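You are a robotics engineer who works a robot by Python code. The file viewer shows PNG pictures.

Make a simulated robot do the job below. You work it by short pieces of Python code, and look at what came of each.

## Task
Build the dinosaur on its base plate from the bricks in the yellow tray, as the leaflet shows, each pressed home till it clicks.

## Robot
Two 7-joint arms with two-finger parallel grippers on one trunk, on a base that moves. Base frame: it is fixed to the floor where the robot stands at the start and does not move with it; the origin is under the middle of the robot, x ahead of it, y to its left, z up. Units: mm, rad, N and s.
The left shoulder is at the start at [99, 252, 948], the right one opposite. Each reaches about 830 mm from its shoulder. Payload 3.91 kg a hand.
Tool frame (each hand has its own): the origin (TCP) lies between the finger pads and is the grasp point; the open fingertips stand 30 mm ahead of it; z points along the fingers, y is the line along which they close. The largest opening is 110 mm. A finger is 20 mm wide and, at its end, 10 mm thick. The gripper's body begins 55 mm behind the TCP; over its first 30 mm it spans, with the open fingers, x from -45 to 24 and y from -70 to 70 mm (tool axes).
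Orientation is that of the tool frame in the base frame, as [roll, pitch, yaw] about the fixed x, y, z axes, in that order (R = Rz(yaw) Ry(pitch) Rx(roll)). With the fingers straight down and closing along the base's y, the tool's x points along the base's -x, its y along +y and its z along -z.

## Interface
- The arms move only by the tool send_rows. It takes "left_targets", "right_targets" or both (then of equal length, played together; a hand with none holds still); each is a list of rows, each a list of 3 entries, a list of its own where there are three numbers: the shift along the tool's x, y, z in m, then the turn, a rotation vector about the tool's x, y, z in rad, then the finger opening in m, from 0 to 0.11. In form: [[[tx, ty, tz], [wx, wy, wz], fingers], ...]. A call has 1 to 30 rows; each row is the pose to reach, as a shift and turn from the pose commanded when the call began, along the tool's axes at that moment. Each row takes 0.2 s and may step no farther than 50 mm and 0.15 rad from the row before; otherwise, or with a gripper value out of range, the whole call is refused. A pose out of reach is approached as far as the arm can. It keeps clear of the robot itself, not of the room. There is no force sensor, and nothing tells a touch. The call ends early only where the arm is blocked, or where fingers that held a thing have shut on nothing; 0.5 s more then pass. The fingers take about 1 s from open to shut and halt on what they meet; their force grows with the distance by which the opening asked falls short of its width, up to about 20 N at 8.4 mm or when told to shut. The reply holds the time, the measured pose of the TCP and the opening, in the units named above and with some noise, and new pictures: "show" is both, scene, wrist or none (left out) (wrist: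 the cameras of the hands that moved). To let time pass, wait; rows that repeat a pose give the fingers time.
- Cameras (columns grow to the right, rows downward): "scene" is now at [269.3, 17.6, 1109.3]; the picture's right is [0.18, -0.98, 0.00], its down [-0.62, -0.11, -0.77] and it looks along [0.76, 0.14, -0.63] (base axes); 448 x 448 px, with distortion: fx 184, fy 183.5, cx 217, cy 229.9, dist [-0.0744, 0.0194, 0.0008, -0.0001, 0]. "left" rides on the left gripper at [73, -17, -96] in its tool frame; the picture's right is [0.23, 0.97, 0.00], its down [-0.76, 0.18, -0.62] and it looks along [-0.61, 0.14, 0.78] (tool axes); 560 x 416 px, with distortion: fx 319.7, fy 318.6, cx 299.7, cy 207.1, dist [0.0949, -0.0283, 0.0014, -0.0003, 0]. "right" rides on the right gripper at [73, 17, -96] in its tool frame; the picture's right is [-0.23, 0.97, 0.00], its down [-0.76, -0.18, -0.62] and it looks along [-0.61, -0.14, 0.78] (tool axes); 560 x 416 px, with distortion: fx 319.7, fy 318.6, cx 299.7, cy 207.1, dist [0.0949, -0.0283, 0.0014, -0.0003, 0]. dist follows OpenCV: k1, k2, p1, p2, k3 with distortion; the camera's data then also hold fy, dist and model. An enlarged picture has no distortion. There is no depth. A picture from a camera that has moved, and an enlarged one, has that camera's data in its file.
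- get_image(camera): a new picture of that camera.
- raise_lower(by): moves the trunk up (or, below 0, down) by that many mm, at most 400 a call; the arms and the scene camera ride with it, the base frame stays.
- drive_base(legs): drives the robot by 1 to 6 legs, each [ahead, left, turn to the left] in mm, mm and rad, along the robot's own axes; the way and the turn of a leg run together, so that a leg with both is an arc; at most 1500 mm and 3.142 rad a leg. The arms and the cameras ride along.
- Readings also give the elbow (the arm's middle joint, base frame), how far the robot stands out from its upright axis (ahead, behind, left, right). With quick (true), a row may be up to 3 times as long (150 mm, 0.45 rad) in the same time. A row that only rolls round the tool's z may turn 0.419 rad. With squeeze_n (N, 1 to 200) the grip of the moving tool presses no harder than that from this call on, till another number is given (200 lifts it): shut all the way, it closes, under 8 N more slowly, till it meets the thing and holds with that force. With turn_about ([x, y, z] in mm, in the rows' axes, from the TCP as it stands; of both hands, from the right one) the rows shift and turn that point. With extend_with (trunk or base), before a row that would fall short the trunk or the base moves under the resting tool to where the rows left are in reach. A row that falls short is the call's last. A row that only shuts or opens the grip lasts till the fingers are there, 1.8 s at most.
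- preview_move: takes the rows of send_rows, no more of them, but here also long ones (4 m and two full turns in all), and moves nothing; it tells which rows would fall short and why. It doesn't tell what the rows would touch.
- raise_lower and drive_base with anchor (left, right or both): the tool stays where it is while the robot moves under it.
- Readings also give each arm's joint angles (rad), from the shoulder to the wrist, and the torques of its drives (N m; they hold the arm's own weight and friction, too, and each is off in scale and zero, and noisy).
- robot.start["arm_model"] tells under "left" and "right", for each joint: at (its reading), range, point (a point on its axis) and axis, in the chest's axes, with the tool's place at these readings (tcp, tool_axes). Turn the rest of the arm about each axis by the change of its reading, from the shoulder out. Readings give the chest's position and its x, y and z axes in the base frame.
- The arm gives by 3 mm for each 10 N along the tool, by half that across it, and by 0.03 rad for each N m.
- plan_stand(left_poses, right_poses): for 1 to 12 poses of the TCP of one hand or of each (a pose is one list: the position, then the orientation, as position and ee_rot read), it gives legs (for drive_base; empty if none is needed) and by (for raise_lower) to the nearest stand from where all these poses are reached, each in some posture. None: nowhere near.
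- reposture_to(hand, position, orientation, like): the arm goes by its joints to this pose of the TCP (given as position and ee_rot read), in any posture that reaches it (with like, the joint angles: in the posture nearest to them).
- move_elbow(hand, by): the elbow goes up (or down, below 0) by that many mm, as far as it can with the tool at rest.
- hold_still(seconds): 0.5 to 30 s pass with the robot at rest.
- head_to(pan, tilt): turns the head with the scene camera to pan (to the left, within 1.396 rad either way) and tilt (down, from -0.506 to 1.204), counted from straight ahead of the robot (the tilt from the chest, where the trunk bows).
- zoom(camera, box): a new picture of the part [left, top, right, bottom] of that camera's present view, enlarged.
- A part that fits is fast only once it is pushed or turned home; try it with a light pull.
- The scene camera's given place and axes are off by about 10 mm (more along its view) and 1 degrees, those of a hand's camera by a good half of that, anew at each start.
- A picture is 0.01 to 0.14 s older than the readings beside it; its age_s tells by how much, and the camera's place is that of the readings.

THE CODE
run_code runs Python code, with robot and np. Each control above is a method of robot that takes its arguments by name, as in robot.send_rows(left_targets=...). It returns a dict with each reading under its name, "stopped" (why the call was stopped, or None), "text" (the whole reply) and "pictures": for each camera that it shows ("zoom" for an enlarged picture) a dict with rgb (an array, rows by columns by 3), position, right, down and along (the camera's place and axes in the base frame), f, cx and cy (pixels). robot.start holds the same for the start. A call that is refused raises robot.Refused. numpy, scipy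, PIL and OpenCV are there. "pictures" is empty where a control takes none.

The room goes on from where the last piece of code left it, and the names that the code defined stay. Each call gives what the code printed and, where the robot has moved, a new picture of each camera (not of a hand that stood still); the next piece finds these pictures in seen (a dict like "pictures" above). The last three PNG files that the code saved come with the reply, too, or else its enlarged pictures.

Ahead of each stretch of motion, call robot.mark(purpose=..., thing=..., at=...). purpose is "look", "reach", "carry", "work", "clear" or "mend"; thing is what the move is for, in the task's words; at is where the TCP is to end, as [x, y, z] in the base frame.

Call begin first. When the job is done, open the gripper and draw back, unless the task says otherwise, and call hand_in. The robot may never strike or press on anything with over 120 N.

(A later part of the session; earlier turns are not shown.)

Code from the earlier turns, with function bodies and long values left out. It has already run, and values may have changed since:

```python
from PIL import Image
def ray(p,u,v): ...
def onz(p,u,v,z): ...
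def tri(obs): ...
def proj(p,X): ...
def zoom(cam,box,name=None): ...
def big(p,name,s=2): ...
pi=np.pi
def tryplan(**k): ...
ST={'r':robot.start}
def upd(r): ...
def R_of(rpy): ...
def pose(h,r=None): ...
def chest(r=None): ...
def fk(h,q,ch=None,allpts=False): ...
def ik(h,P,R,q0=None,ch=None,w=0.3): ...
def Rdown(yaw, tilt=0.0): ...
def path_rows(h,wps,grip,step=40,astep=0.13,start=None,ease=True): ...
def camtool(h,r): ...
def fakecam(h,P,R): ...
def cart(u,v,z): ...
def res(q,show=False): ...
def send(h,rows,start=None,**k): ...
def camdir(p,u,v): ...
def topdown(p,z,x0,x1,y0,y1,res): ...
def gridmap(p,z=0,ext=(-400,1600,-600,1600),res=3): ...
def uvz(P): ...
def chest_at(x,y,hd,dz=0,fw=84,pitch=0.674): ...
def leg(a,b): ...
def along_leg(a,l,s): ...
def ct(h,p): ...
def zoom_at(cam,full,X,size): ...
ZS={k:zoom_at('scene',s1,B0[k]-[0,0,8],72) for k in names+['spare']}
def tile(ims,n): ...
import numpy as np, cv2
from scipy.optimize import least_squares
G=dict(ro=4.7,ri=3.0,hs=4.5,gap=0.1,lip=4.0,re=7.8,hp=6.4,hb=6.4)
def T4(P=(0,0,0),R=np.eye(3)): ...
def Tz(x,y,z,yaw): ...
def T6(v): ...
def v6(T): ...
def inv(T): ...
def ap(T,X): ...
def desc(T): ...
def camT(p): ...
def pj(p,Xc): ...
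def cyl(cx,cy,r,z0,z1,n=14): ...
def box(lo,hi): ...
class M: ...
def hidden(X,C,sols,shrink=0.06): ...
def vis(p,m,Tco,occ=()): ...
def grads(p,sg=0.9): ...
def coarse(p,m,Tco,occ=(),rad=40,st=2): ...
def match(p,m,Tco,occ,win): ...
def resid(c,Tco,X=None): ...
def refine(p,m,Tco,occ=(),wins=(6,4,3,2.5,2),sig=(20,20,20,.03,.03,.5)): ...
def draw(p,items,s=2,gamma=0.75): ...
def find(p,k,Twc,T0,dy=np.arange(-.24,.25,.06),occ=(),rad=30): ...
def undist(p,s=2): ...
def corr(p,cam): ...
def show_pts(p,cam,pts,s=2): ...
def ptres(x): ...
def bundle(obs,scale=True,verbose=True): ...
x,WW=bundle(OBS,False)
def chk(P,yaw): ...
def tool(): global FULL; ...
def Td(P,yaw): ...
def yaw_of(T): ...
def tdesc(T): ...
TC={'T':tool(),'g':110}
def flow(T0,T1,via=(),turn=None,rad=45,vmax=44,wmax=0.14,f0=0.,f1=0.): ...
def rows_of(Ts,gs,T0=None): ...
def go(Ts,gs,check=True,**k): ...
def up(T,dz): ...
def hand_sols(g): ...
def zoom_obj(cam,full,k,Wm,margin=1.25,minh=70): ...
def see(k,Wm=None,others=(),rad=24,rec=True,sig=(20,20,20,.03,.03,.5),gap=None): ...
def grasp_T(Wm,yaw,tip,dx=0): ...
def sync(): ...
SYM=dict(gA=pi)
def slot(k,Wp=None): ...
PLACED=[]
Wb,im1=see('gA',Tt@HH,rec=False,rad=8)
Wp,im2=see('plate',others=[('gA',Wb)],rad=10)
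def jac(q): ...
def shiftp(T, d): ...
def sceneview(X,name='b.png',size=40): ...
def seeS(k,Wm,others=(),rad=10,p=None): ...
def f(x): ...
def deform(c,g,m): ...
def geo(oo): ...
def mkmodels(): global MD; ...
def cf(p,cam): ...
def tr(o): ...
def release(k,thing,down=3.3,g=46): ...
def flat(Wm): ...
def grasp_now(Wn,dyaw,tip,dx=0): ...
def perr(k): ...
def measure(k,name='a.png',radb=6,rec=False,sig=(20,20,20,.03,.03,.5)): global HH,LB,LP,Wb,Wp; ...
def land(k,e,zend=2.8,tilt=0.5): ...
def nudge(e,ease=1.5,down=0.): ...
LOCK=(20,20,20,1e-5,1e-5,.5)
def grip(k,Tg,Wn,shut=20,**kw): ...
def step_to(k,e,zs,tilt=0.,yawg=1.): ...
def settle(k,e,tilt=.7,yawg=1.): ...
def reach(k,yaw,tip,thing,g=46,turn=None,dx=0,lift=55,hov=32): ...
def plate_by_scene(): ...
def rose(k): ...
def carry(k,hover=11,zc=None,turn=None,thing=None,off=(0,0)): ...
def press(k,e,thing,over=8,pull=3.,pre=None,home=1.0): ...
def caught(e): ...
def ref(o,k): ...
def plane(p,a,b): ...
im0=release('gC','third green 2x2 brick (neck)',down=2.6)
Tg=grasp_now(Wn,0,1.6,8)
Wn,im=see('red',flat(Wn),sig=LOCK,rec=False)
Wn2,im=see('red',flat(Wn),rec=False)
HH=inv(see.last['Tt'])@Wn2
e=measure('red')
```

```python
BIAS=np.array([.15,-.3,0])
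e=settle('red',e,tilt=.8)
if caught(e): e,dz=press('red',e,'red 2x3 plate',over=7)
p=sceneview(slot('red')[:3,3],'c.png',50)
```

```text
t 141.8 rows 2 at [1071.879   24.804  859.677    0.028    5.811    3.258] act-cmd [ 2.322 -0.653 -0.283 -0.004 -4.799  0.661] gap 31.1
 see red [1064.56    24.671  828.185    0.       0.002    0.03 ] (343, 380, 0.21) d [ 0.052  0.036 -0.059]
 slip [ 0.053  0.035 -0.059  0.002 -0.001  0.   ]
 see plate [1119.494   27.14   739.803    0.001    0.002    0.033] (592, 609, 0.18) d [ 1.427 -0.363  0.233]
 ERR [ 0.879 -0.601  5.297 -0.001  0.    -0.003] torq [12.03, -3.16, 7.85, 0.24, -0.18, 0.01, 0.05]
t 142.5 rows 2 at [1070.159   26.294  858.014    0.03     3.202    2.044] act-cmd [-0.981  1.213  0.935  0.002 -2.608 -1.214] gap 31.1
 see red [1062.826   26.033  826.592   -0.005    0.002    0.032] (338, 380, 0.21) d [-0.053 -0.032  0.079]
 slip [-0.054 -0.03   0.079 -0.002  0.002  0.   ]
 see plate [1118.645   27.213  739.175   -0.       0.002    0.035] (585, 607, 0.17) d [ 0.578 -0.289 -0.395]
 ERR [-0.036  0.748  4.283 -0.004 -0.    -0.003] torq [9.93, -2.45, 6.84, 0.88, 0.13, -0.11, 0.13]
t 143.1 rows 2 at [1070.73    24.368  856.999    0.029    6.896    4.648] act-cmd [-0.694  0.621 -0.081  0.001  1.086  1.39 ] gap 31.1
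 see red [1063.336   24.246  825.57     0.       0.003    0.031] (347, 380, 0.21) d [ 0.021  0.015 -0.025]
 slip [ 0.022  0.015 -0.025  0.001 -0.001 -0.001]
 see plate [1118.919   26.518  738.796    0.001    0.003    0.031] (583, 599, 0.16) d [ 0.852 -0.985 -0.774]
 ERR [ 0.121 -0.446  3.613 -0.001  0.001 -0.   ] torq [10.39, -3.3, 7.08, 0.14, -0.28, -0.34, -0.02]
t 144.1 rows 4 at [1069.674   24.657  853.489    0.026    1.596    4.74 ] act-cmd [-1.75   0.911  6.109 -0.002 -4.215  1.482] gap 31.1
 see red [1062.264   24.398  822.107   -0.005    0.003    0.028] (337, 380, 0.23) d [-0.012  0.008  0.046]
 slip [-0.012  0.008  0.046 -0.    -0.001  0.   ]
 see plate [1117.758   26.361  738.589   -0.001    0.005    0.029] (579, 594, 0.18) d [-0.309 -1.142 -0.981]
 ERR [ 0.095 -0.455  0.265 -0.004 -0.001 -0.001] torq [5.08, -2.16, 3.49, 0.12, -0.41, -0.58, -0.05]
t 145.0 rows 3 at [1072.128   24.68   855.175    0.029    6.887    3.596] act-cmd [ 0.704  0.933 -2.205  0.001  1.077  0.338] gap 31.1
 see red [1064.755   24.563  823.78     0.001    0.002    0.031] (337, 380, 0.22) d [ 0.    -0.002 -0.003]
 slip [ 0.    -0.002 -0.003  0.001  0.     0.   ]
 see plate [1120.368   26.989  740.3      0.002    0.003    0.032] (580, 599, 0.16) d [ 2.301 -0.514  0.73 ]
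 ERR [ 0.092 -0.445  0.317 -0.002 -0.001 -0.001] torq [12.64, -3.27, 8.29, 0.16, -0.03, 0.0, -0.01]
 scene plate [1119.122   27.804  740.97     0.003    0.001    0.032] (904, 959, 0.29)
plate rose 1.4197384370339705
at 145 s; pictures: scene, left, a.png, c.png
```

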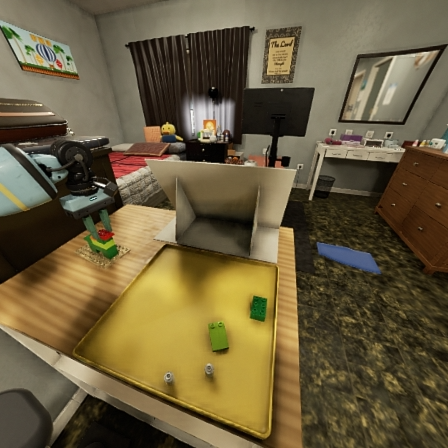

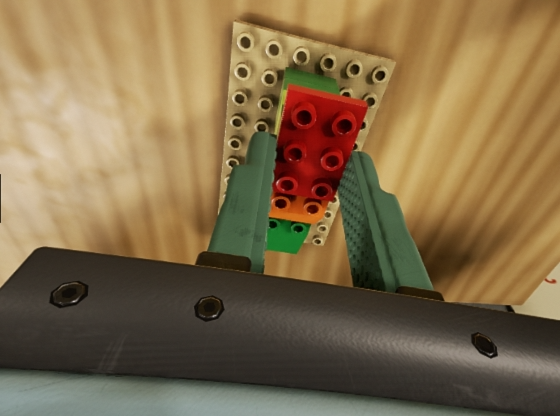

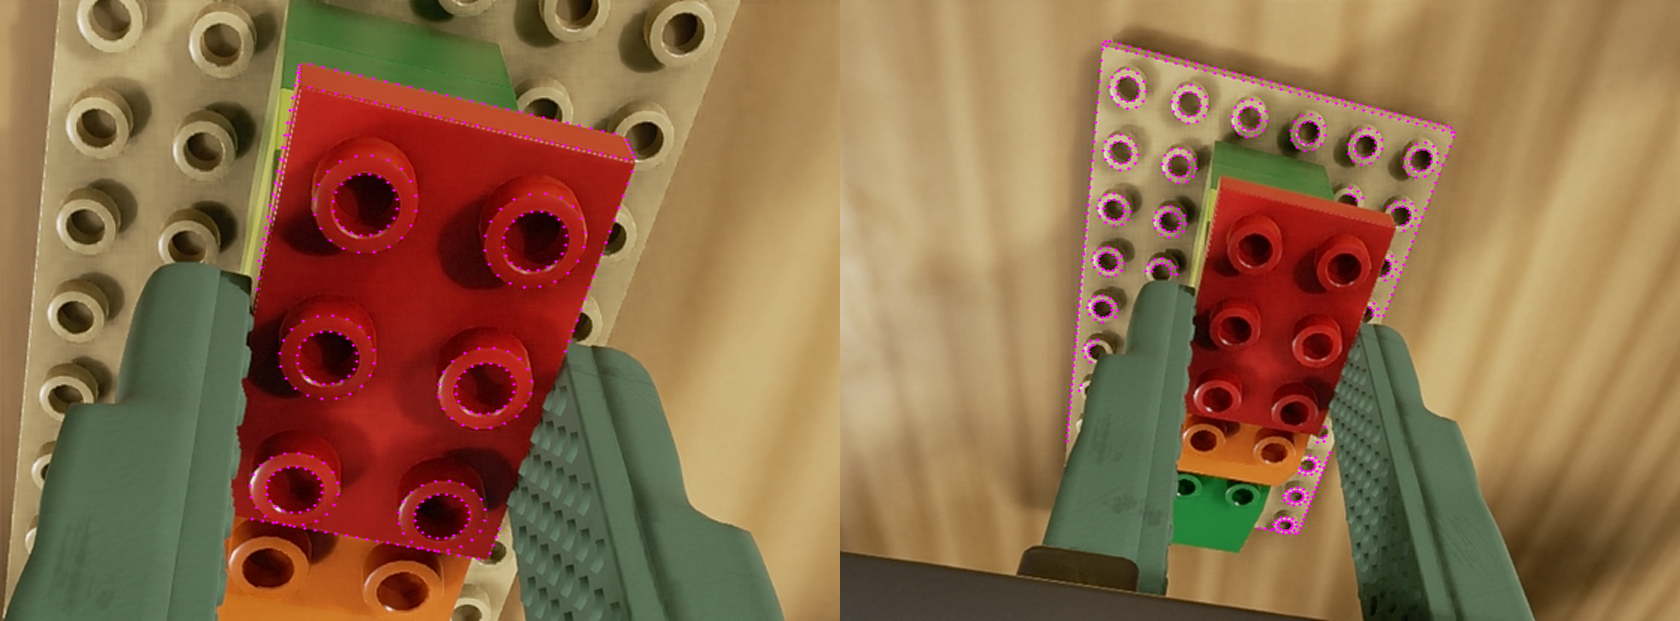

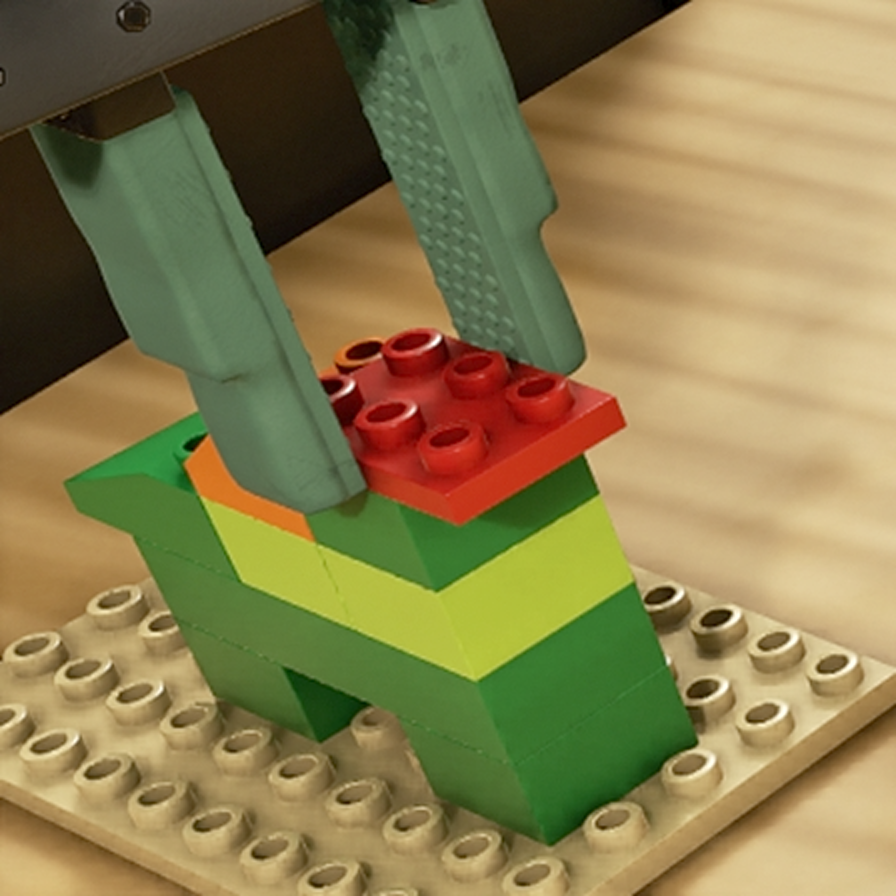

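```python
im0=release('red','red 2x3 plate',down=1.9)
Wn,im=reach('lslope',desc(WW['lslope'])[5],3,'lime slope (head)',lift=38,dx=3)
Image.fromarray(np.hstack([im0,im])).save('a.png');plate_by_scene()
```

```text
t 145.7 rows 2 at [1071.809   22.821  854.425    0.029    6.585    6.989] act-cmd [ 0.386 -0.925 -1.055  0.001  0.774  3.731] gap 46.0
 see plate [1119.083   25.184  738.991    0.001    0.004    0.032] (572, 595, 0.16) d [ 1.016 -2.318 -0.579]
 see red [1063.549   22.841  822.464   -0.       0.003    0.031] (390, 450, 0.22) d [ 0.067 -0.442  0.226]
 SEAT [ 0.052 -0.444  0.227 -0.002 -0.001 -0.001]
t 148.8 rows 13 at [662.169  83.945 808.233  -0.871  -3.098   0.105] act-cmd [-1.313  1.406 -0.619 -0.001 -3.098  0.105] gap 46.0
 see lslope [661.971  85.26  744.32    0.      0.     -0.868] (287, 330, 0.26) d [0.424 0.428 0.468]
 scene plate [1119.06    26.306  739.208    0.005   -0.002    0.033] (700, 965, 0.33)
 plate hidden, kept
at 149 s; pictures: scene, left, a.png
```

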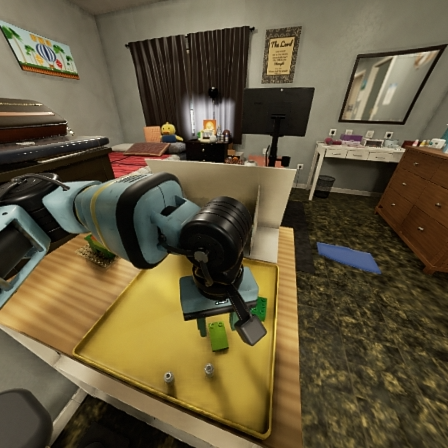

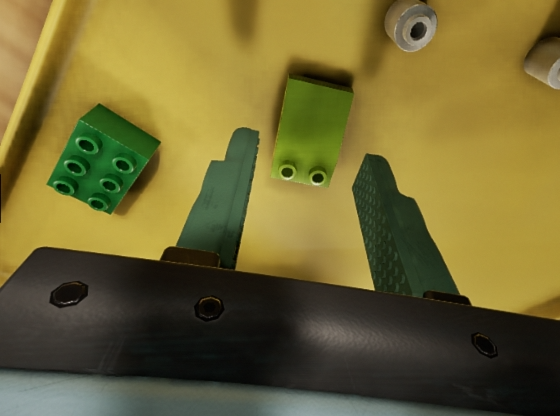

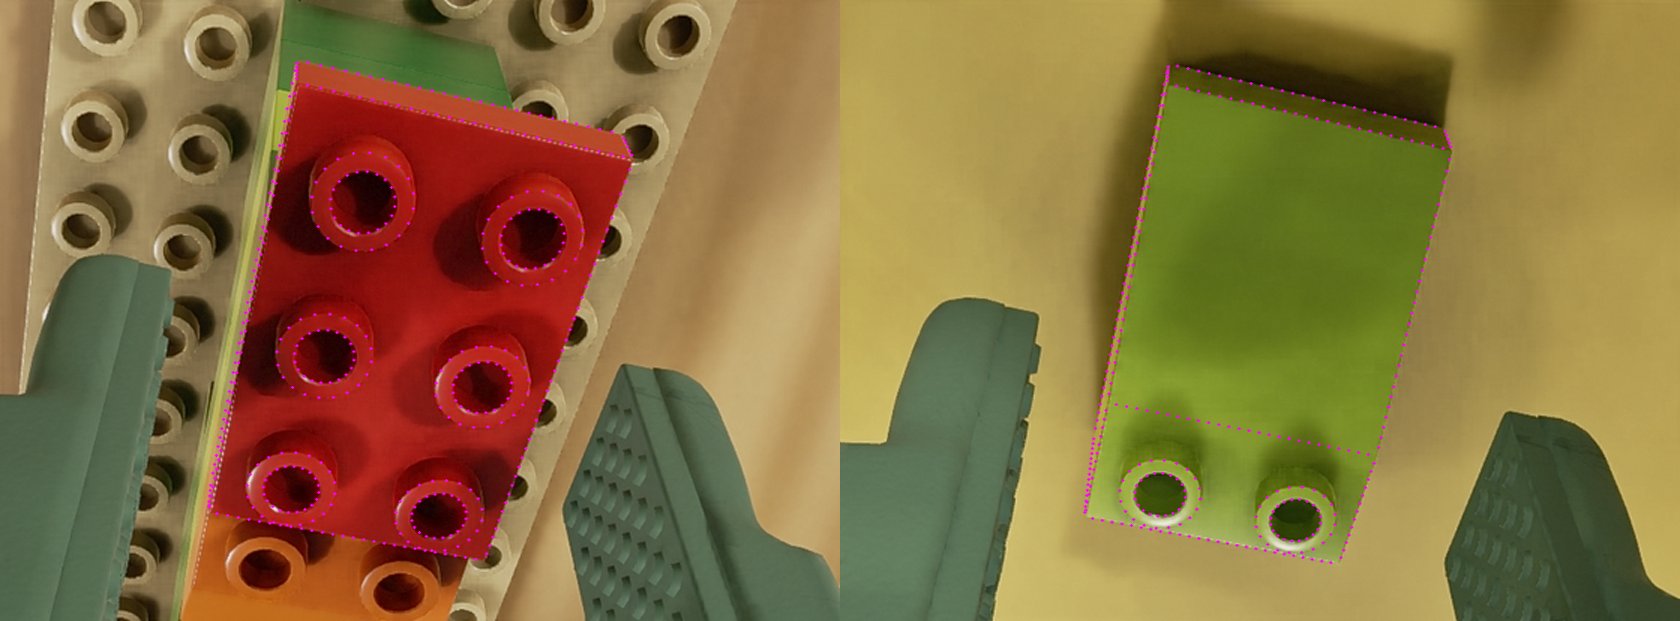

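```python
WW['plate']=Tz(1119,26.6,739.55,.033)
ELOCK=(20,20,20,1e-5,1e-5,1e-5)
We,im=see('eye2',sig=ELOCK,rad=40,rec=False);EY=[see.last];Image.fromarray(im).save('c.png')
HH=grip('lslope',grasp_now(Wn,0,3.2,3),Wn)
assert abs(yaw_of(slot('lslope')@inv(HH)))<.2 and 28<ST['r']['left_finger_gap']<32
r=carry('lslope',thing='lime slope (head)',hover=12,zc=910);e=measure('lslope')
```

```text
see eye2 [646.527 144.774 746.107  -0.      0.     -2.054] (95, 114, 0.43) d [ 0.011 -0.039  2.255]
t 150.5 rows 6 at [664.015  82.521 778.527  -0.865  -2.095  -0.557] act-cmd [ 0.105 -0.449  1.007  0.003 -2.095 -0.557] gap 31.1
 see lslope [662.265  84.407 745.356   0.      0.     -0.866] (201, 232, 0.32) d [ 0.294 -0.853  1.036]
 in hand [ 2.635 -0.078 33.166] [ 0.001  0.002 -0.001]
t 153.7 rows 14 at [1066.917   23.294  873.33     0.031    4.569   -6.087] act-cmd [ 1.321 -1.653 -0.791 -0.002  5.438 -4.101] gap 31.1
 see lslope [1064.313   23.29   840.3      0.011    0.004    0.035] (208, 232, 0.22) d [-0.174  0.004  0.151]
 slip [-0.173  0.01   0.152  0.005  0.008  0.004]
 see plate [1119.708   25.359  739.15     0.001    0.002    0.031] (512, 524, 0.15) d [ 0.708 -1.241 -0.4  ]
 ERR [ 0.349 -0.282 11.63   0.01   0.002  0.004] torq [11.74, -2.54, 7.59, 0.82, -0.06, -0.11, 0.02]
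at 154 s; pictures: scene, left, c.png, b.png, a.png
```

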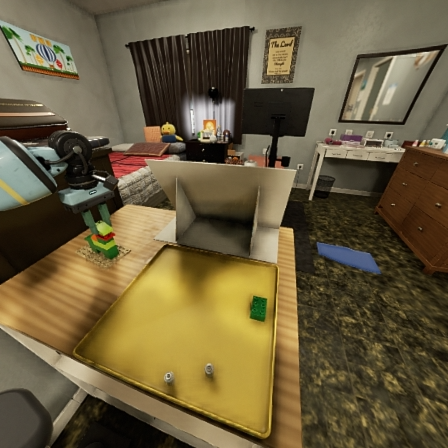

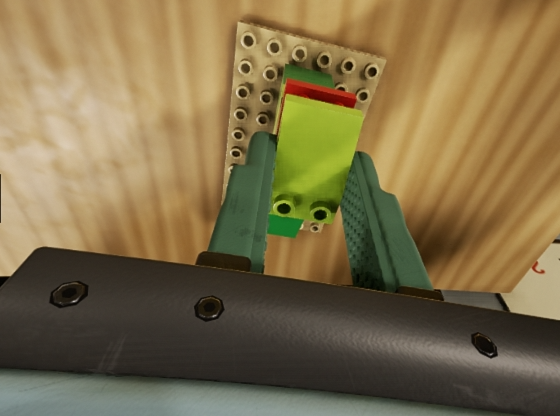

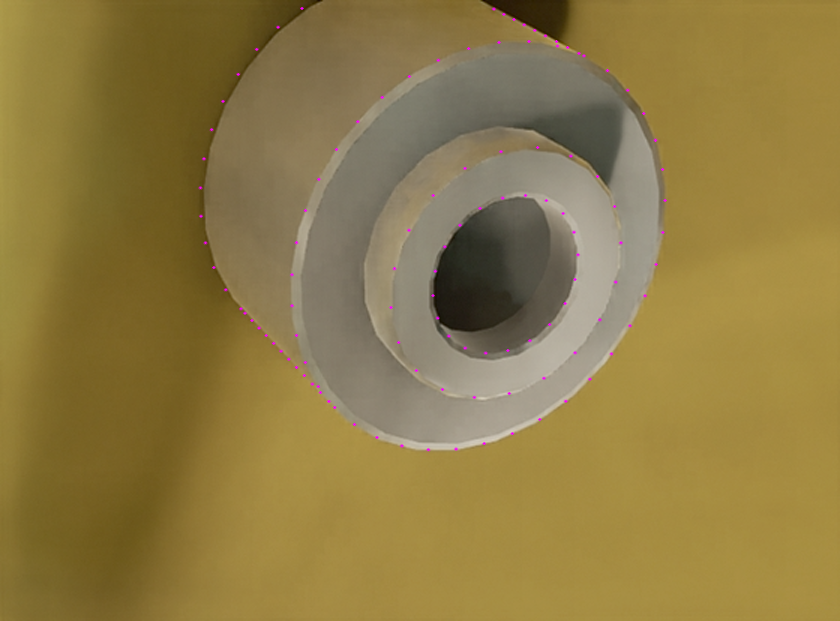

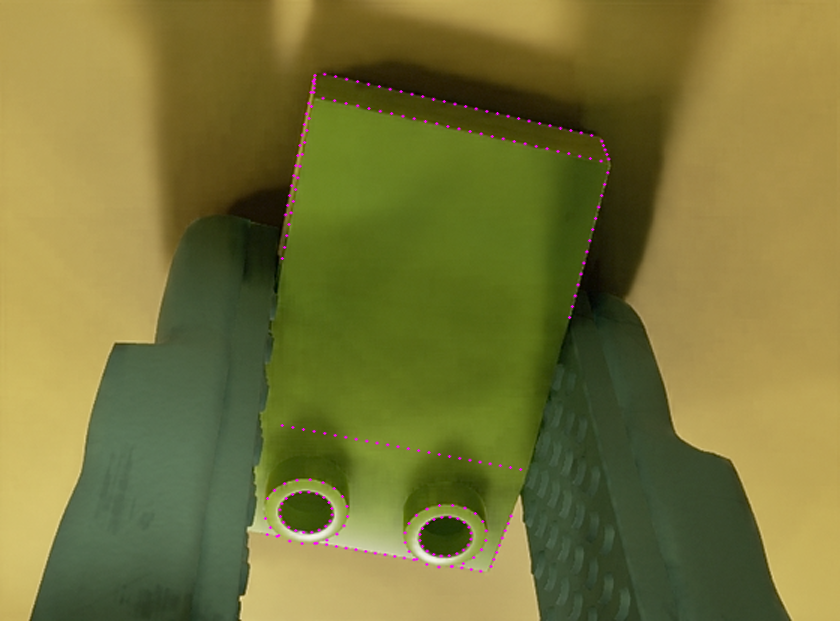

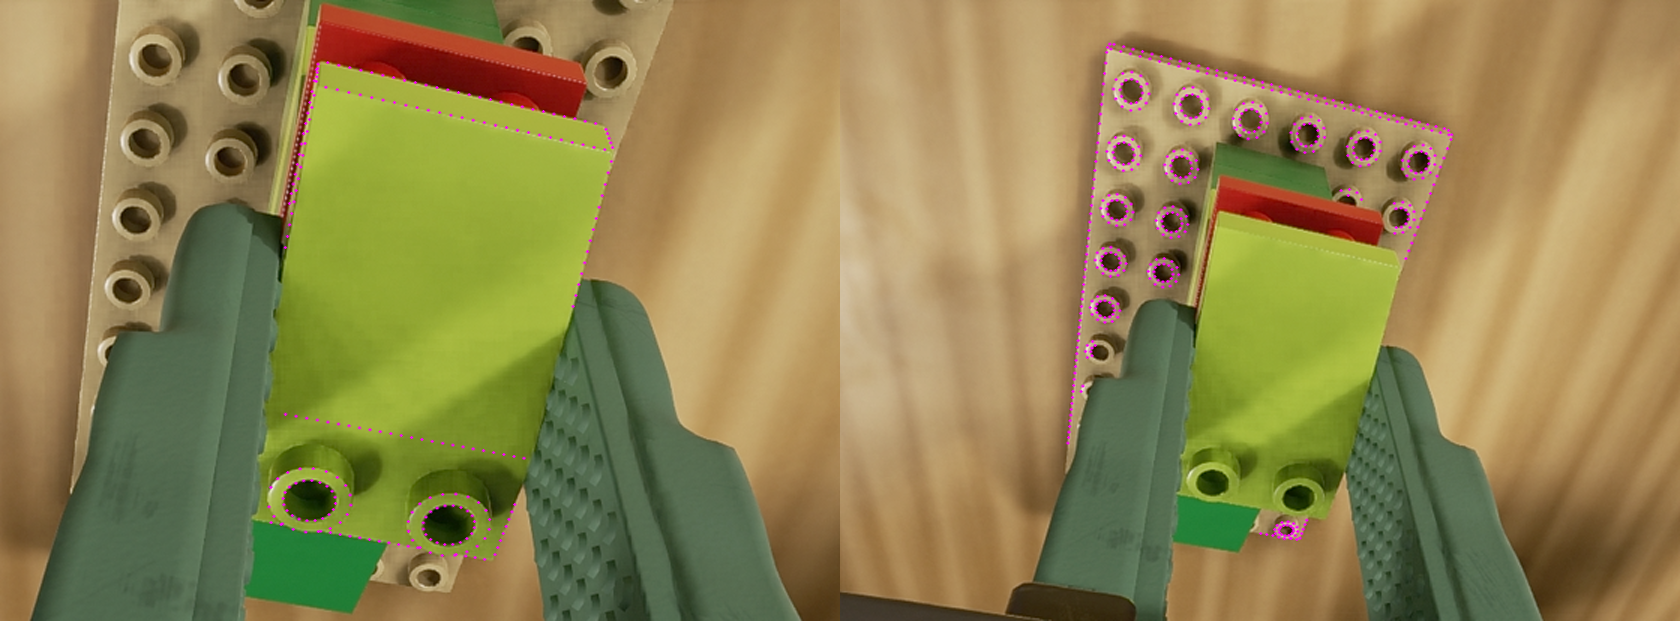

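```python
BIAS=np.array([.05,-.45,0])
def caught(e): return e[2]<4.1 and np.hypot(*(e[:2]-BIAS[:2]))<.5
e=settle('lslope',e,tilt=.5)
if caught(e): e,dz=press('lslope',e,'lime slope (head)',over=9)
p=sceneview(slot('lslope')[:3,3],'c.png',50)
```

```text
t 154.3 rows 2 at [1065.734   24.702  867.845    0.031    4.708   -6.25 ] act-cmd [-0.856  1.431  0.142  0.004  5.122  0.879] gap 31.1
 see lslope [1063.197   24.803  834.73     0.017    0.002    0.038] (198, 232, 0.26) d [ 0.062  0.1   -0.084]
 slip [ 0.065  0.097 -0.085  0.006 -0.002  0.003]
 see plate [1119.562   27.165  739.662    0.001    0.002    0.032] (529, 542, 0.16) d [0.562 0.565 0.112]
 ERR [-0.64  -0.474  5.533  0.016 -0.     0.006] torq [11.61, -3.28, 7.92, 0.78, 0.02, -0.18, 0.06]
t 155.0 rows 2 at [1065.205   22.912  865.448    0.026   -4.716  -10.106] act-cmd [-1.218 -1.821  0.436  0.001 -9.385 -3.827] gap 31.1
 see lslope [1062.767   22.698  832.367    0.006   -0.001    0.031] (203, 232, 0.23) d [-0.028 -0.017  0.044]
 slip [-0.029 -0.016  0.044 -0.002  0.    -0.002]
 see plate [1118.51    24.766  738.955    0.       0.002    0.029] (530, 540, 0.15) d [-0.49  -1.834 -0.595]
 ERR [ 0.003 -0.389  3.882  0.006 -0.004  0.001] torq [10.13, -3.13, 6.98, 0.95, 0.05, -0.28, 0.03]
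t 156.1 rows 4 at [1067.544   24.507  861.314    0.023   -9.796   -6.771] act-cmd [  1.122  -0.226   8.002  -0.002 -14.465  -0.492] gap 31.1
 see lslope [1065.002   24.089  828.249   -0.002    0.005    0.026] (183, 206, 0.25) d [ 0.006 -0.045  0.006]
 slip [ 0.005 -0.045  0.006 -0.003  0.002 -0.001]
 see plate [1120.907   25.896  738.459    0.001    0.002    0.025] (522, 542, 0.16) d [ 1.907 -0.704 -1.091]
 ERR [-0.119 -0.34   0.274 -0.003  0.003  0.001] torq [4.15, -1.93, 2.08, 1.02, 0.23, -0.22, -0.05]
t 157.1 rows 3 at [1066.059   24.608  864.11     0.021   -2.395   -3.5  ] act-cmd [-0.364 -0.125 -1.202 -0.004 -7.064  2.779] gap 31.1
 see lslope [1063.364   24.424  831.089    0.005    0.009    0.025] (210, 232, 0.2) d [-0.044 -0.014  0.038]
 slip [-0.045 -0.013  0.038 -0.     0.001  0.   ]
 see plate [1118.965   26.534  741.044    0.002    0.005    0.023] (538, 551, 0.15) d [-0.035 -0.066  1.494]
 ERR [-0.108 -0.618  0.353  0.003  0.004  0.001] torq [12.78, -3.76, 8.41, 0.1, -0.17, -0.04, 0.02]
 scene plate [1118.435   27.172  742.236    0.006    0.001    0.025] (899, 960, 0.28)
plate rose 2.6855678064952144
at 157 s; pictures: scene, left, a.png, c.png
```

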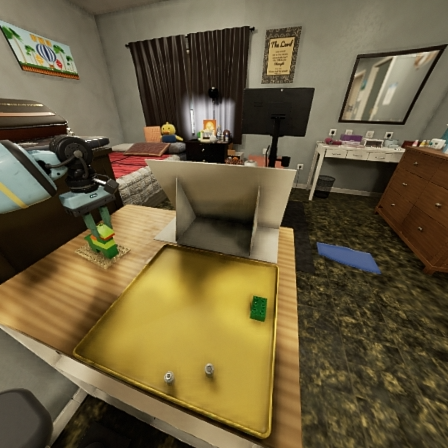

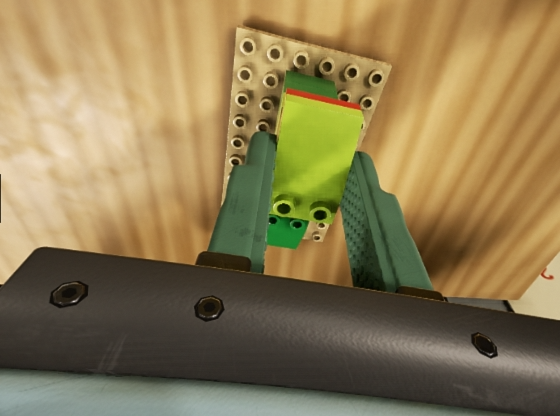

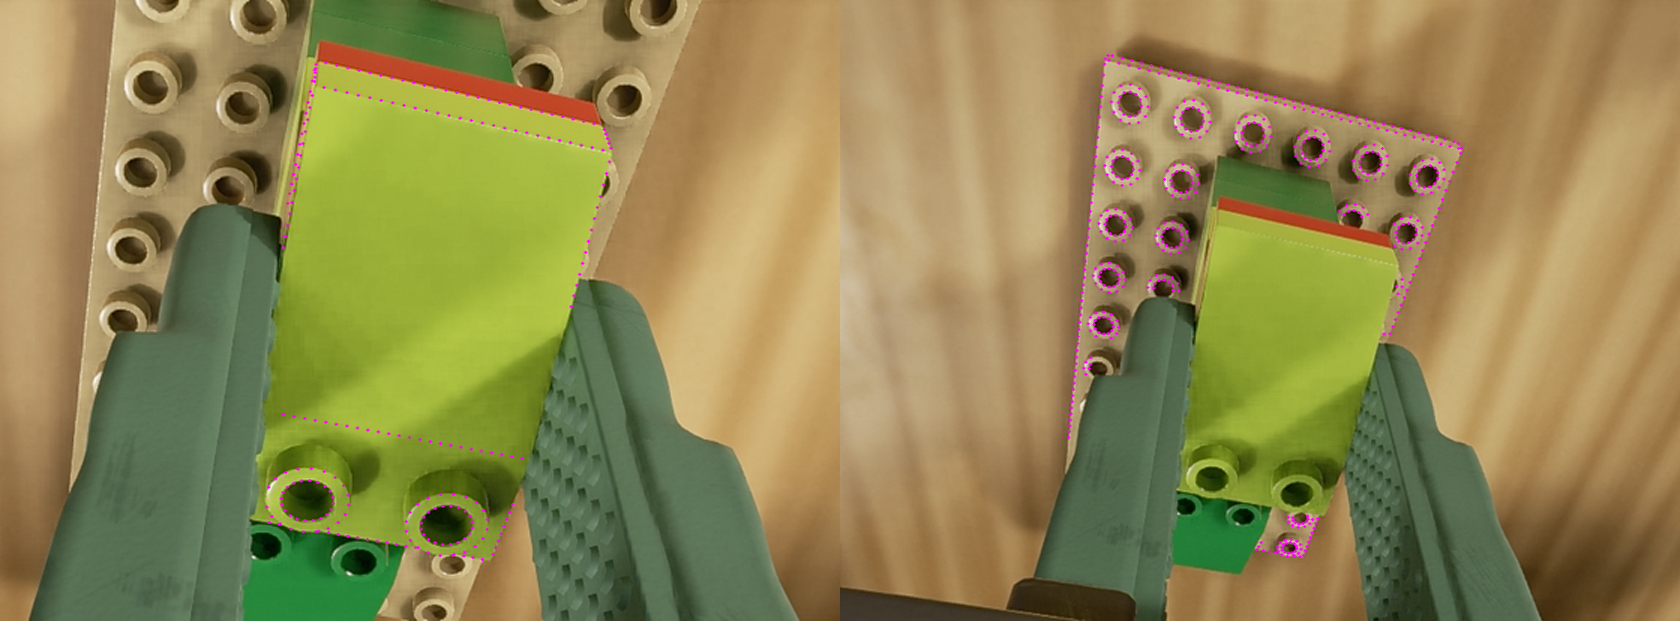

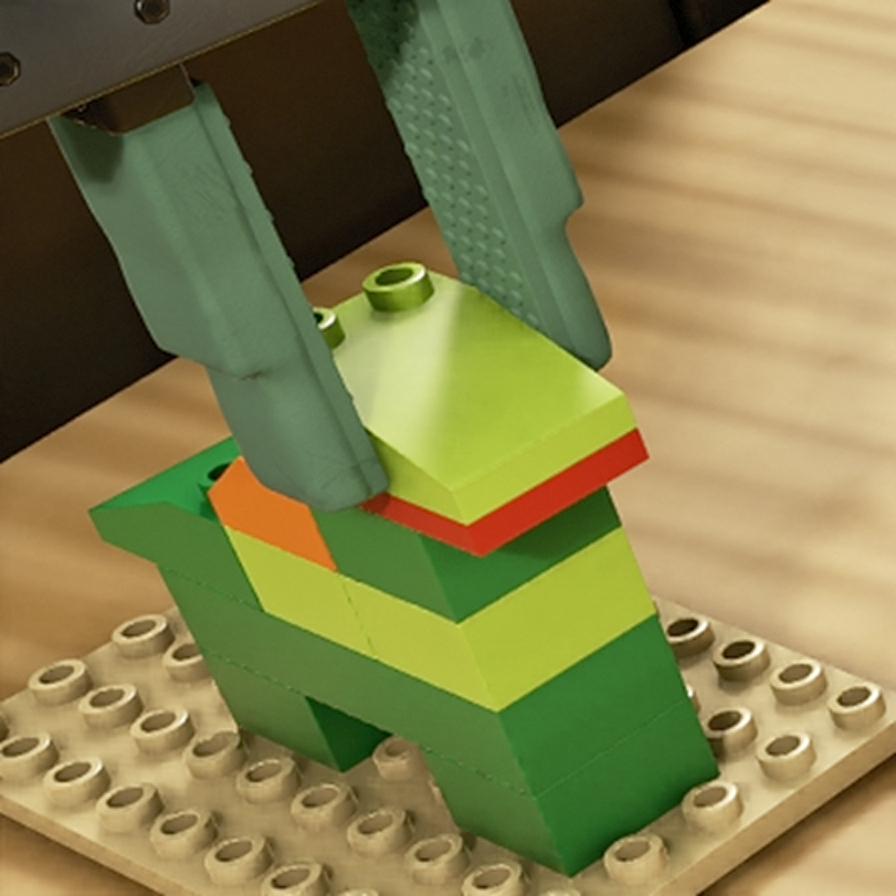

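```python
def eyeT(P,yaw,tilt,tip=3.5,dx=0):
    R=Rdown(yaw,tilt);c=np.array(P,float)+[0,0,11]   # pad middle on the eye's axis, 11 mm up
    return T4(c-R@np.array([dx,0,30-(11-tip)]),R)
WW['plate']=Tz(1118.6,26.8,739.55,.025)
for tilt in(0,.08,.14):
    seq=[up(TC['T'],35),up(eyeT(WW['eye2'][:3,3],1.6,0),60),eyeT(WW['eye2'][:3,3],1.6,0),up(eyeT(WW['eye2'][:3,3],1.6,0),90),up(eyeT(slot('eye2')[:3,3],1.6,0),45),eyeT(slot('eye2')[:3,3],1.6,0),up(eyeT(slot('eye2')[:3,3],1.6,0),45),up(eyeT(WW['eye1'][:3,3],1.75,tilt),70),eyeT(WW['eye1'][:3,3],1.75,tilt),up(eyeT(WW['eye1'][:3,3],1.75,tilt),90),up(eyeT(slot('eye1')[:3,3],1.6,tilt),55),eyeT(slot('eye1')[:3,3],1.6,tilt)]
    print(tilt,robot.preview_move(left_targets=rows_of(seq,30))['text'])
    T=seq[8];print(ik('left',T[:3,3],T[:3,:3],[2.3,.7,-1.5,2.4,-1.5,1.6,1.8]))
Sz=cf(ZS['eye1'],'scene');big(ZS['eye1'],'a.png')
for uv in[(74,74+190),(74+195,74+298)]: print(ap(inv(eyeT(WW['eye1'][:3,3],1.75,0)),onz(Sz,*uv,759)))
L_=EY[0];c=L_['c']
for re in(7.5,7.6,7.7,7.75,7.8,7.9):
    G['re']=re;m=M(1,1,19.0,rnd=True);T,c=refine(L_['p'],m,L_['T'],L_['occ'],sig=ELOCK);e_=resid(c,T);print(re,c['q'],np.mean(np.log1p((e_/.5)**2)).round(3),(L_['Twc']@T)[:3,3])
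G['re']=7.7
```

```text
0 left hand would fall short: row 9, 10 (row 9: joint 4 at its end (1 is at the shoulder); short by 58.0 mm and 0.0 rad; another posture of the arm reaches the last pose; with extend_with the robot looks for a place from which the rows are in reach)
(array([ 1.783,  0.688, -1.022,  2.513, -1.576,  1.997,  1.865]), np.float64(7.603433720441633))
0.08 every row is in reach
(array([ 2.251,  0.824, -1.507,  2.493, -1.434,  1.59 ,  1.808]), np.float64(5.205256563789277e-05))
0.14 every row is in reach
(array([ 2.242,  0.829, -1.505,  2.454, -1.384,  1.586,  1.765]), np.float64(7.068480059974693e-05))
[-17.398 -41.203  18.352]
[-20.386  22.883  18.352]
7.5 (71, 114, 0.54) 0.879 [645.293 144.273 749.711]
7.6 (81, 114, 0.54) 0.908 [645.954 144.543 747.784]
7.7 (95, 114, 0.43) 0.777 [646.527 144.774 746.108]
7.75 (89, 114, 0.41) 0.81 [646.858 144.905 745.176]
7.8 (92, 114, 0.42) 0.82 [647.239 145.052 744.128]
7.9 (93, 114, 0.51) 0.785 [647.791 145.296 742.484]
at 157 s; pictures: scene, a.png
```

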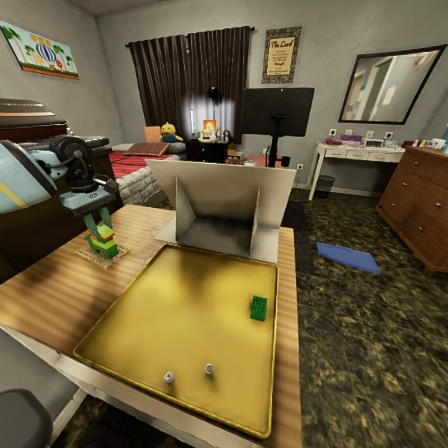

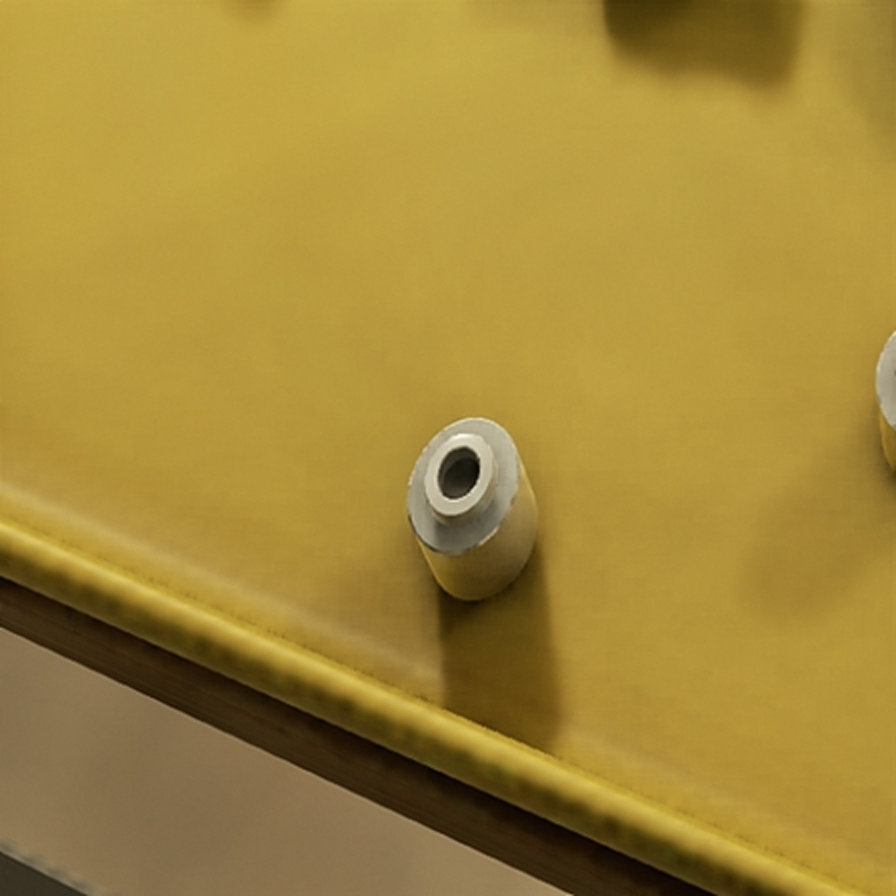

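```python
G['re']=7.78;mkmodels()
im0=release('lslope','lime slope (head)',down=3.0)
LOCK0=LOCK;LOCK=ELOCK
Wn,im=reach('eye2',1.6,3.5,'first white round brick (eye)',g=32,lift=42,hov=28)
LOCK=LOCK0
Image.fromarray(np.hstack([im0,im])).save('a.png');plate_by_scene()
```

```text
t 157.7 rows 2 at [1066.047   24.808  862.997    0.022   -2.323   -4.677] act-cmd [-0.375  0.075  0.684 -0.002 -6.992  1.603] gap 46.0
 see plate [1119.02    26.558  739.414    0.001    0.002    0.026] (565, 581, 0.17) d [ 0.42  -0.242 -0.136]
 see lslope [1063.093   24.577  829.38     0.002    0.005    0.026] (278, 324, 0.21) d [-0.169 -0.456  0.427]
 SEAT [-0.181 -0.451  0.427  0.001  0.003  0.001]
t 161.4 rows 16 at [647.456 144.169 806.562   1.598   4.808   0.675] act-cmd [ 0.939 -0.644  1.21  -0.002  4.808  0.675] gap 31.1
 see eye2 [647.47  145.589 745.216  -0.     -0.     -2.054] (104, 124, 0.38) d [0.953 0.777 1.364]
 scene plate [1121.591   25.164  740.39     0.001    0.002    0.019] (193, 961, 0.38)
 plate hidden, kept
at 161 s; pictures: scene, left, a.png
```

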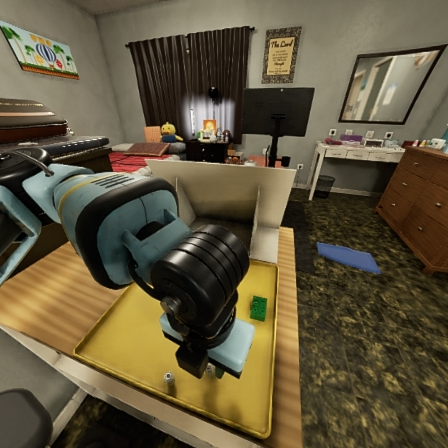

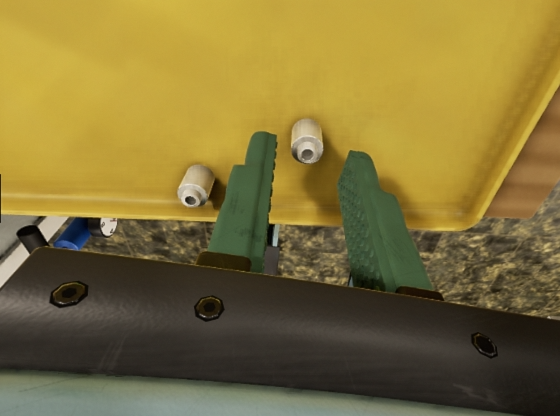

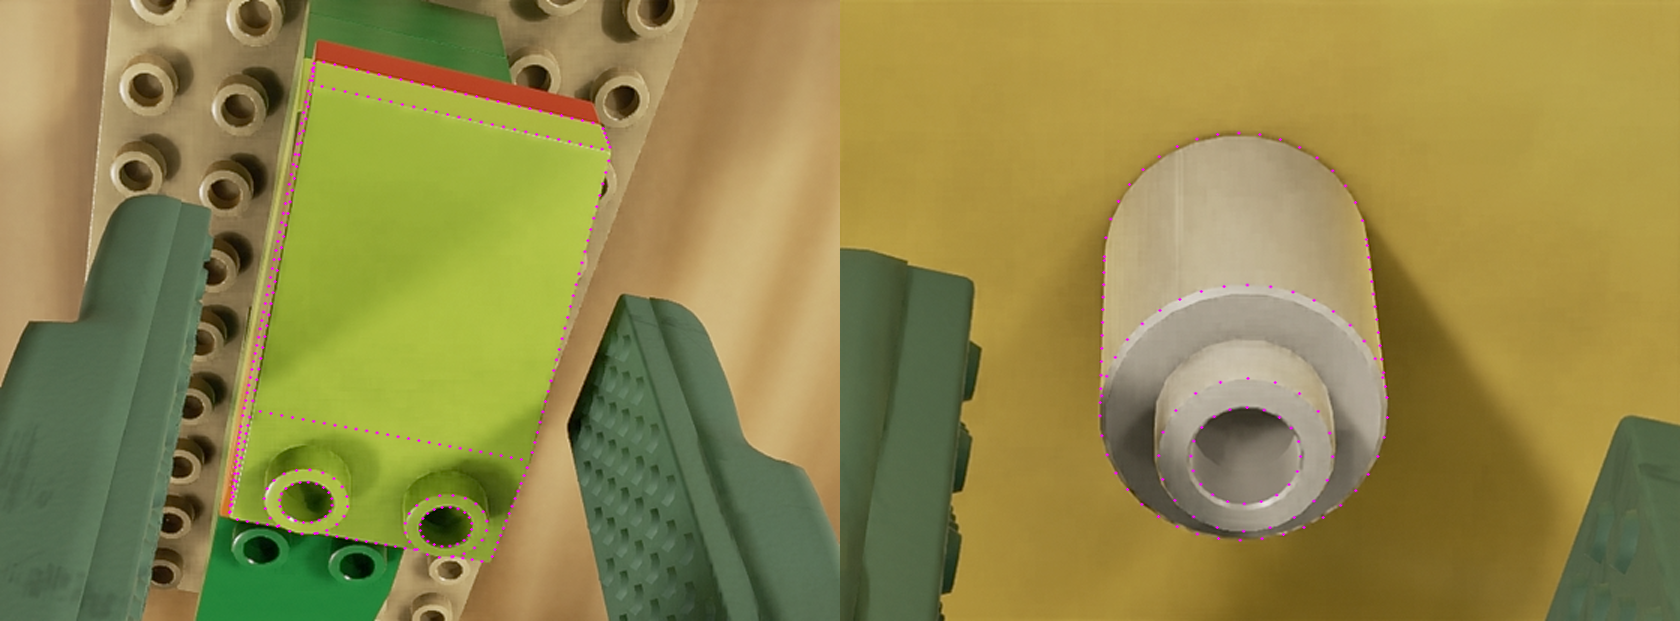

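```python
def eyeM(re=7.78,ct=.35,cb=0.):
    G['re']=re;m=M(1,1,19.0,rnd=True);m.circ[0]=(0,0,re,19-ct,60,3);m.circ[1]=(0,0,re,cb,60,4);m.sol[0]=cyl(0,0,re,cb,19-ct,32)
    m.circ[2]=m.circ[2][:4]+(40,1);m.circ[3]=m.circ[3][:4]+(40,2);return m
Wn=Tz(*Wn[:3,3],1.6+pi/2)
Tg=eyeT(Wn[:3,3]+[0,.3,-.6],1.6,0);sync();Ts=flow(TC['T'],Tg,via=[up(Tg,20)[:3,3]],vmax=16,rad=5)
go(Ts+[Tg],[32]*len(Ts)+[4])
Wn2,im=see('eye2',Wn,rec=False,sig=ELOCK);L_=see.last;Image.fromarray(im).save('b.png')
for re in(7.7,7.8,7.9):
  for ct in(0,.2,.4):
    for cb in(0,.3):
        m=eyeM(re,ct,cb);T,c=refine(L_['p'],m,L_['T'],L_['occ'],sig=ELOCK);e_=resid(c,T);print(re,ct,cb,c['q'],np.mean(np.log1p((e_/.5)**2)).round(3),(inv(L_['Tt'])@L_['Twc']@T)[:3,3],(L_['Twc']@T)[2,3].round(1))
HH=inv(L_['Tt'])@Wn2;print(HH[:3,3],tdesc(slot('eye2')@inv(HH)))
```

```text
t 163.0 rows 5 at [647.147 146.126 776.998   1.599  -1.782  -3.902] act-cmd [-0.322  0.237 -1.118 -0.001 -1.782 -3.902] gap 15.1
 see eye2 [647.498 144.543 745.716   0.     -0.     -3.112] (74, 90, 0.39) d [ 0.028 -1.047  0.5  ]
7.7 0 0 (127, 151, 0.37) 0.711 [ 1.946 -0.304 30.683] 746.3
7.7 0 0.3 (122, 150, 0.49) 0.847 [ 1.581 -0.168 31.206] 745.8
7.7 0.2 0 (103, 146, 0.47) 0.934 [ 1.305 -0.098 31.596] 745.4
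7.7 0.2 0.3 (116, 146, 0.38) 0.77 [ 1.468 -0.139 31.359] 745.6
7.7 0.4 0 (114, 143, 0.33) 0.65 [ 0.965 -0.01  32.057] 744.9
7.7 0.4 0.3 (102, 145, 0.47) 0.923 [ 1.42  -0.135 31.414] 745.6
7.8 0 0 (129, 148, 0.31) 0.625 [ 1.443 -0.164 31.404] 745.6
7.8 0 0.3 (136, 148, 0.39) 0.623 [ 1.148 -0.055 31.837] 745.2
7.8 0.2 0 (120, 148, 0.41) 0.73 [ 0.888  0.017 32.162] 744.8
7.8 0.2 0.3 (134, 148, 0.36) 0.599 [ 1.119 -0.053 31.826] 745.2
7.8 0.4 0 (108, 133, 0.42) 0.716 [ 0.639  0.088 32.522] 744.5
7.8 0.4 0.3 (115, 144, 0.35) 0.625 [ 1.137 -0.058 31.821] 745.2
7.9 0 0 (98, 135, 0.37) 0.787 [ 0.761  0.034 32.37 ] 744.6
7.9 0 0.3 (114, 137, 0.3) 0.556 [ 0.768  0.037 32.361] 744.6
7.9 0.2 0 (116, 135, 0.4) 0.676 [ 0.34   0.176 32.949] 744.0
7.9 0.2 0.3 (114, 136, 0.35) 0.632 [ 0.711  0.059 32.429] 744.6
7.9 0.4 0 (90, 135, 0.56) 1.007 [ 0.296  0.211 33.006] 744.0
7.9 0.4 0.3 (101, 137, 0.34) 0.636 [ 0.801  0.029 32.293] 744.7
[ 1.533 -0.185 31.285] [1078.069   35.382  879.432    1.595   -1.798   -3.895]
at 163 s; pictures: scene, left, b.png
```

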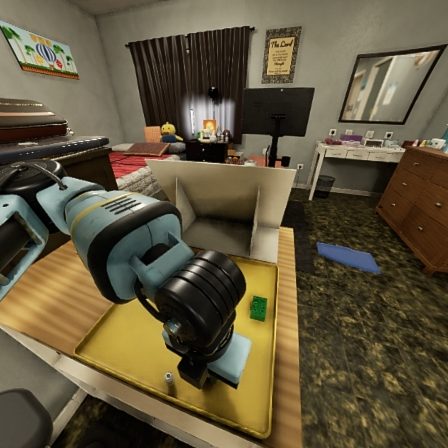

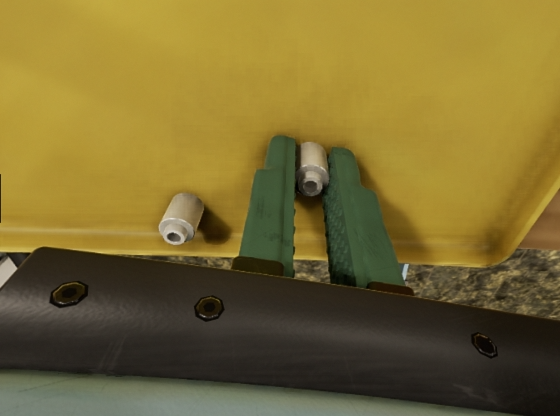

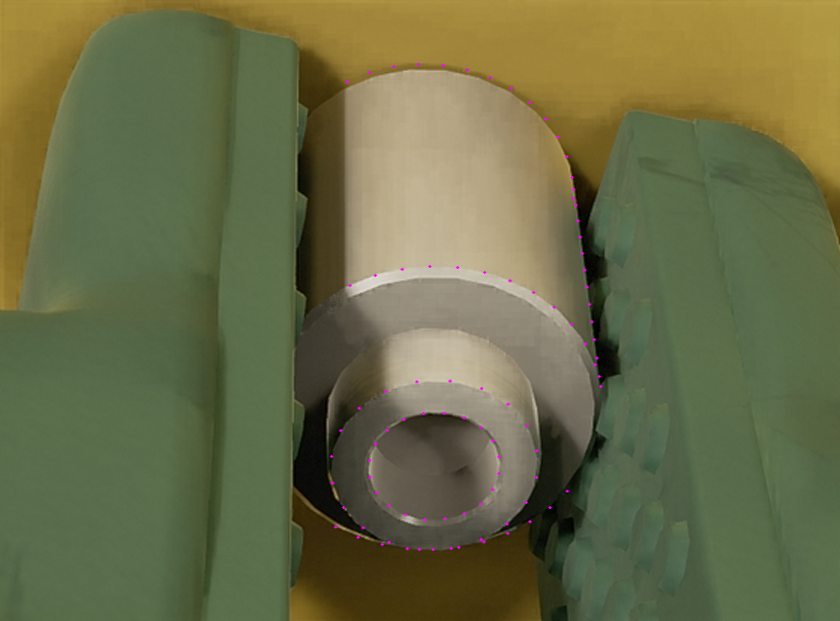

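```python
MD['eye1']=MD['eye2']=eyeM(7.85,.15,.3)
Wn2,im=see('eye2',Wn2,rec=False,sig=ELOCK,rad=0);HH=inv(see.last['Tt'])@Wn2;print(HH[:3,3])
We,_=see('eye1',sig=ELOCK,rec=False,rad=30)
def measure(k,name='a.png',radb=6,rec=False,sig=(20,20,20,.03,.03,.5)):
    global HH,Wp,Wb,LB,LP
    Tt=tool();oth=[(o,slot(o)) for o in PLACED]
    Wb,im1=see(k,Tt@HH,others=[],rec=False,rad=radb,sig=sig);LB=see.last;H2=inv(Tt)@Wb;print(' slip',desc(inv(HH)@H2));HH=H2
    Wp,im2=see('plate',others=[(k,Wb)]+oth,rad=12,rec=rec);LP=see.last
    e=perr(k);print(' ERR',e,'torq',ST['r']['left_joint torques'])
    Image.fromarray(np.hstack([im1,im2])).save(name);return e
SIG=(20,20,20,.01,.01,1e-5)
r=carry('eye2',thing='first white round brick (eye)',hover=13,zc=928);e=measure('eye2',sig=SIG);ref('lslope','eye2');print(r['left_joint angles'],r['left_elbow'],r['chest position'])
def joint(k):
    oth=[(o,slot(o)) for o in PLACED]
    a=seeS('plate',WW['plate'],oth,6);Ws=a['Twc']@a['T']
    E=inv(slot(k,Wp))@Wb
    p=sceneview(ap(slot(k,Ws),[0,0,0]),None,72);Ti=inv(corr(p,'scene'));Tt=Ws@inv(Wp)@tool()
    occ=[(hand_sols(ST['r']['left_finger_gap']),Ti@Tt)]
    Tl,cl=refine(p,MD['lslope'],Ti@slot('lslope',Ws),occ+[(MD[k].sol,Ti@slot(k,Ws)@E)],wins=(2,1.5,1.5),sig=(.1,.1,.1,1e-5,1e-5,1e-5));print(' scene lslope',desc(inv(Ti@slot('lslope',Ws))@Tl),cl['q'])
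    Wl,_=see('lslope',slot('lslope',Wp),others=[(k,Wb)]+[(q,slot(q,Wp)) for q in PLACED if 'eye' in q],rad=0,rec=False,sig=(1,1,1,1e-5,1e-5,1e-5))
    rel=inv(slot('lslope'))@slot(k)
    Tb,cb=refine(p,MD[k],Tl@rel@E,occ+[(MD[q].sol,Ti@slot(q,Ws)) for q in PLACED if 'eye' in q],wins=(3,2,1.5),sig=(.3,.3,.3,1e-5,1e-5,1e-5))
    Image.fromarray(draw(p,[(MD['lslope'],Tl,occ),(MD[k],Tb,occ)],4)[500:1300,500:1300]).save('c.png')
    if cb is None: return
    f=lambda x:np.r_[resid(LB['c'],inv(LB['Twc'])@Wl@rel@T4(x)@E)*.3,resid(cb,Tl@rel@T4(x)@E)]
    x=least_squares(f,np.zeros(3),loss='cauchy',f_scale=.6).x
    print(' JOINT',(T4(x)@E)[:3,3]*[-1,-1,1],cb['q'],'hand only',(inv(Wl@rel)@Wb)[:3,3]*[-1,-1,1])
joint('eye2')
```

```text
see eye2 [647.294 145.166 744.85    0.     -0.     -3.112] (133, 143, 0.28) d [-0.203  0.623 -0.866]
[ 0.903  0.004 32.15 ]
 see eye1 [698.785 187.538 744.47    0.     -0.     -2.223] (175, 184, 0.23) d [0.139 0.444 0.618]
t 166.6 rows 15 at [1079.627   37.027  892.841    1.6     -1.6     -2.267] act-cmd [ 1.357  2.268 -0.456  0.005  0.198  1.628] gap 15.0
 see eye2 [1079.674   36.004  860.558    0.002   -0.001   -3.112] (117, 135, 0.22) d [-0.048 -0.068 -0.135]
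 slip [ 0.05   0.066 -0.135  0.002  0.     0.   ]
 see plate [1118.801   25.545  739.508   -0.003    0.003    0.027] (382, 403, 0.18) d [ 0.201 -1.255 -0.042]
 ERR [ 0.809  3.172 12.366  0.001 -0.002  0.003] torq [11.22, -5.27, 7.62, 0.08, -0.04, -0.08, 0.02]
 see lslope [1063.029   24.021  829.631   -0.003    0.002    0.026] (217, 270, 0.24) d [-0.052 -0.272  0.558]
 REF [-0.061 -0.272  0.557]
[2.608, 1.321, -1.616, 1.51, -1.501, 1.88, 0.183] [1095.3, 332.2, 985.6] [522.9, 427.0, 961.4]
 scene plate [1118.674   26.723  739.497    0.003   -0.001    0.027] (916, 968, 0.28)
 scene lslope [-0.02  -0.462  0.715  0.    -0.    -0.   ] (257, 285, 0.19)
 see lslope [1063.006   24.03   829.586   -0.003    0.003    0.027] (212, 270, 0.24) d [-0.075 -0.262  0.512]
at 167 s; pictures: scene, left, a.png, c.png
```

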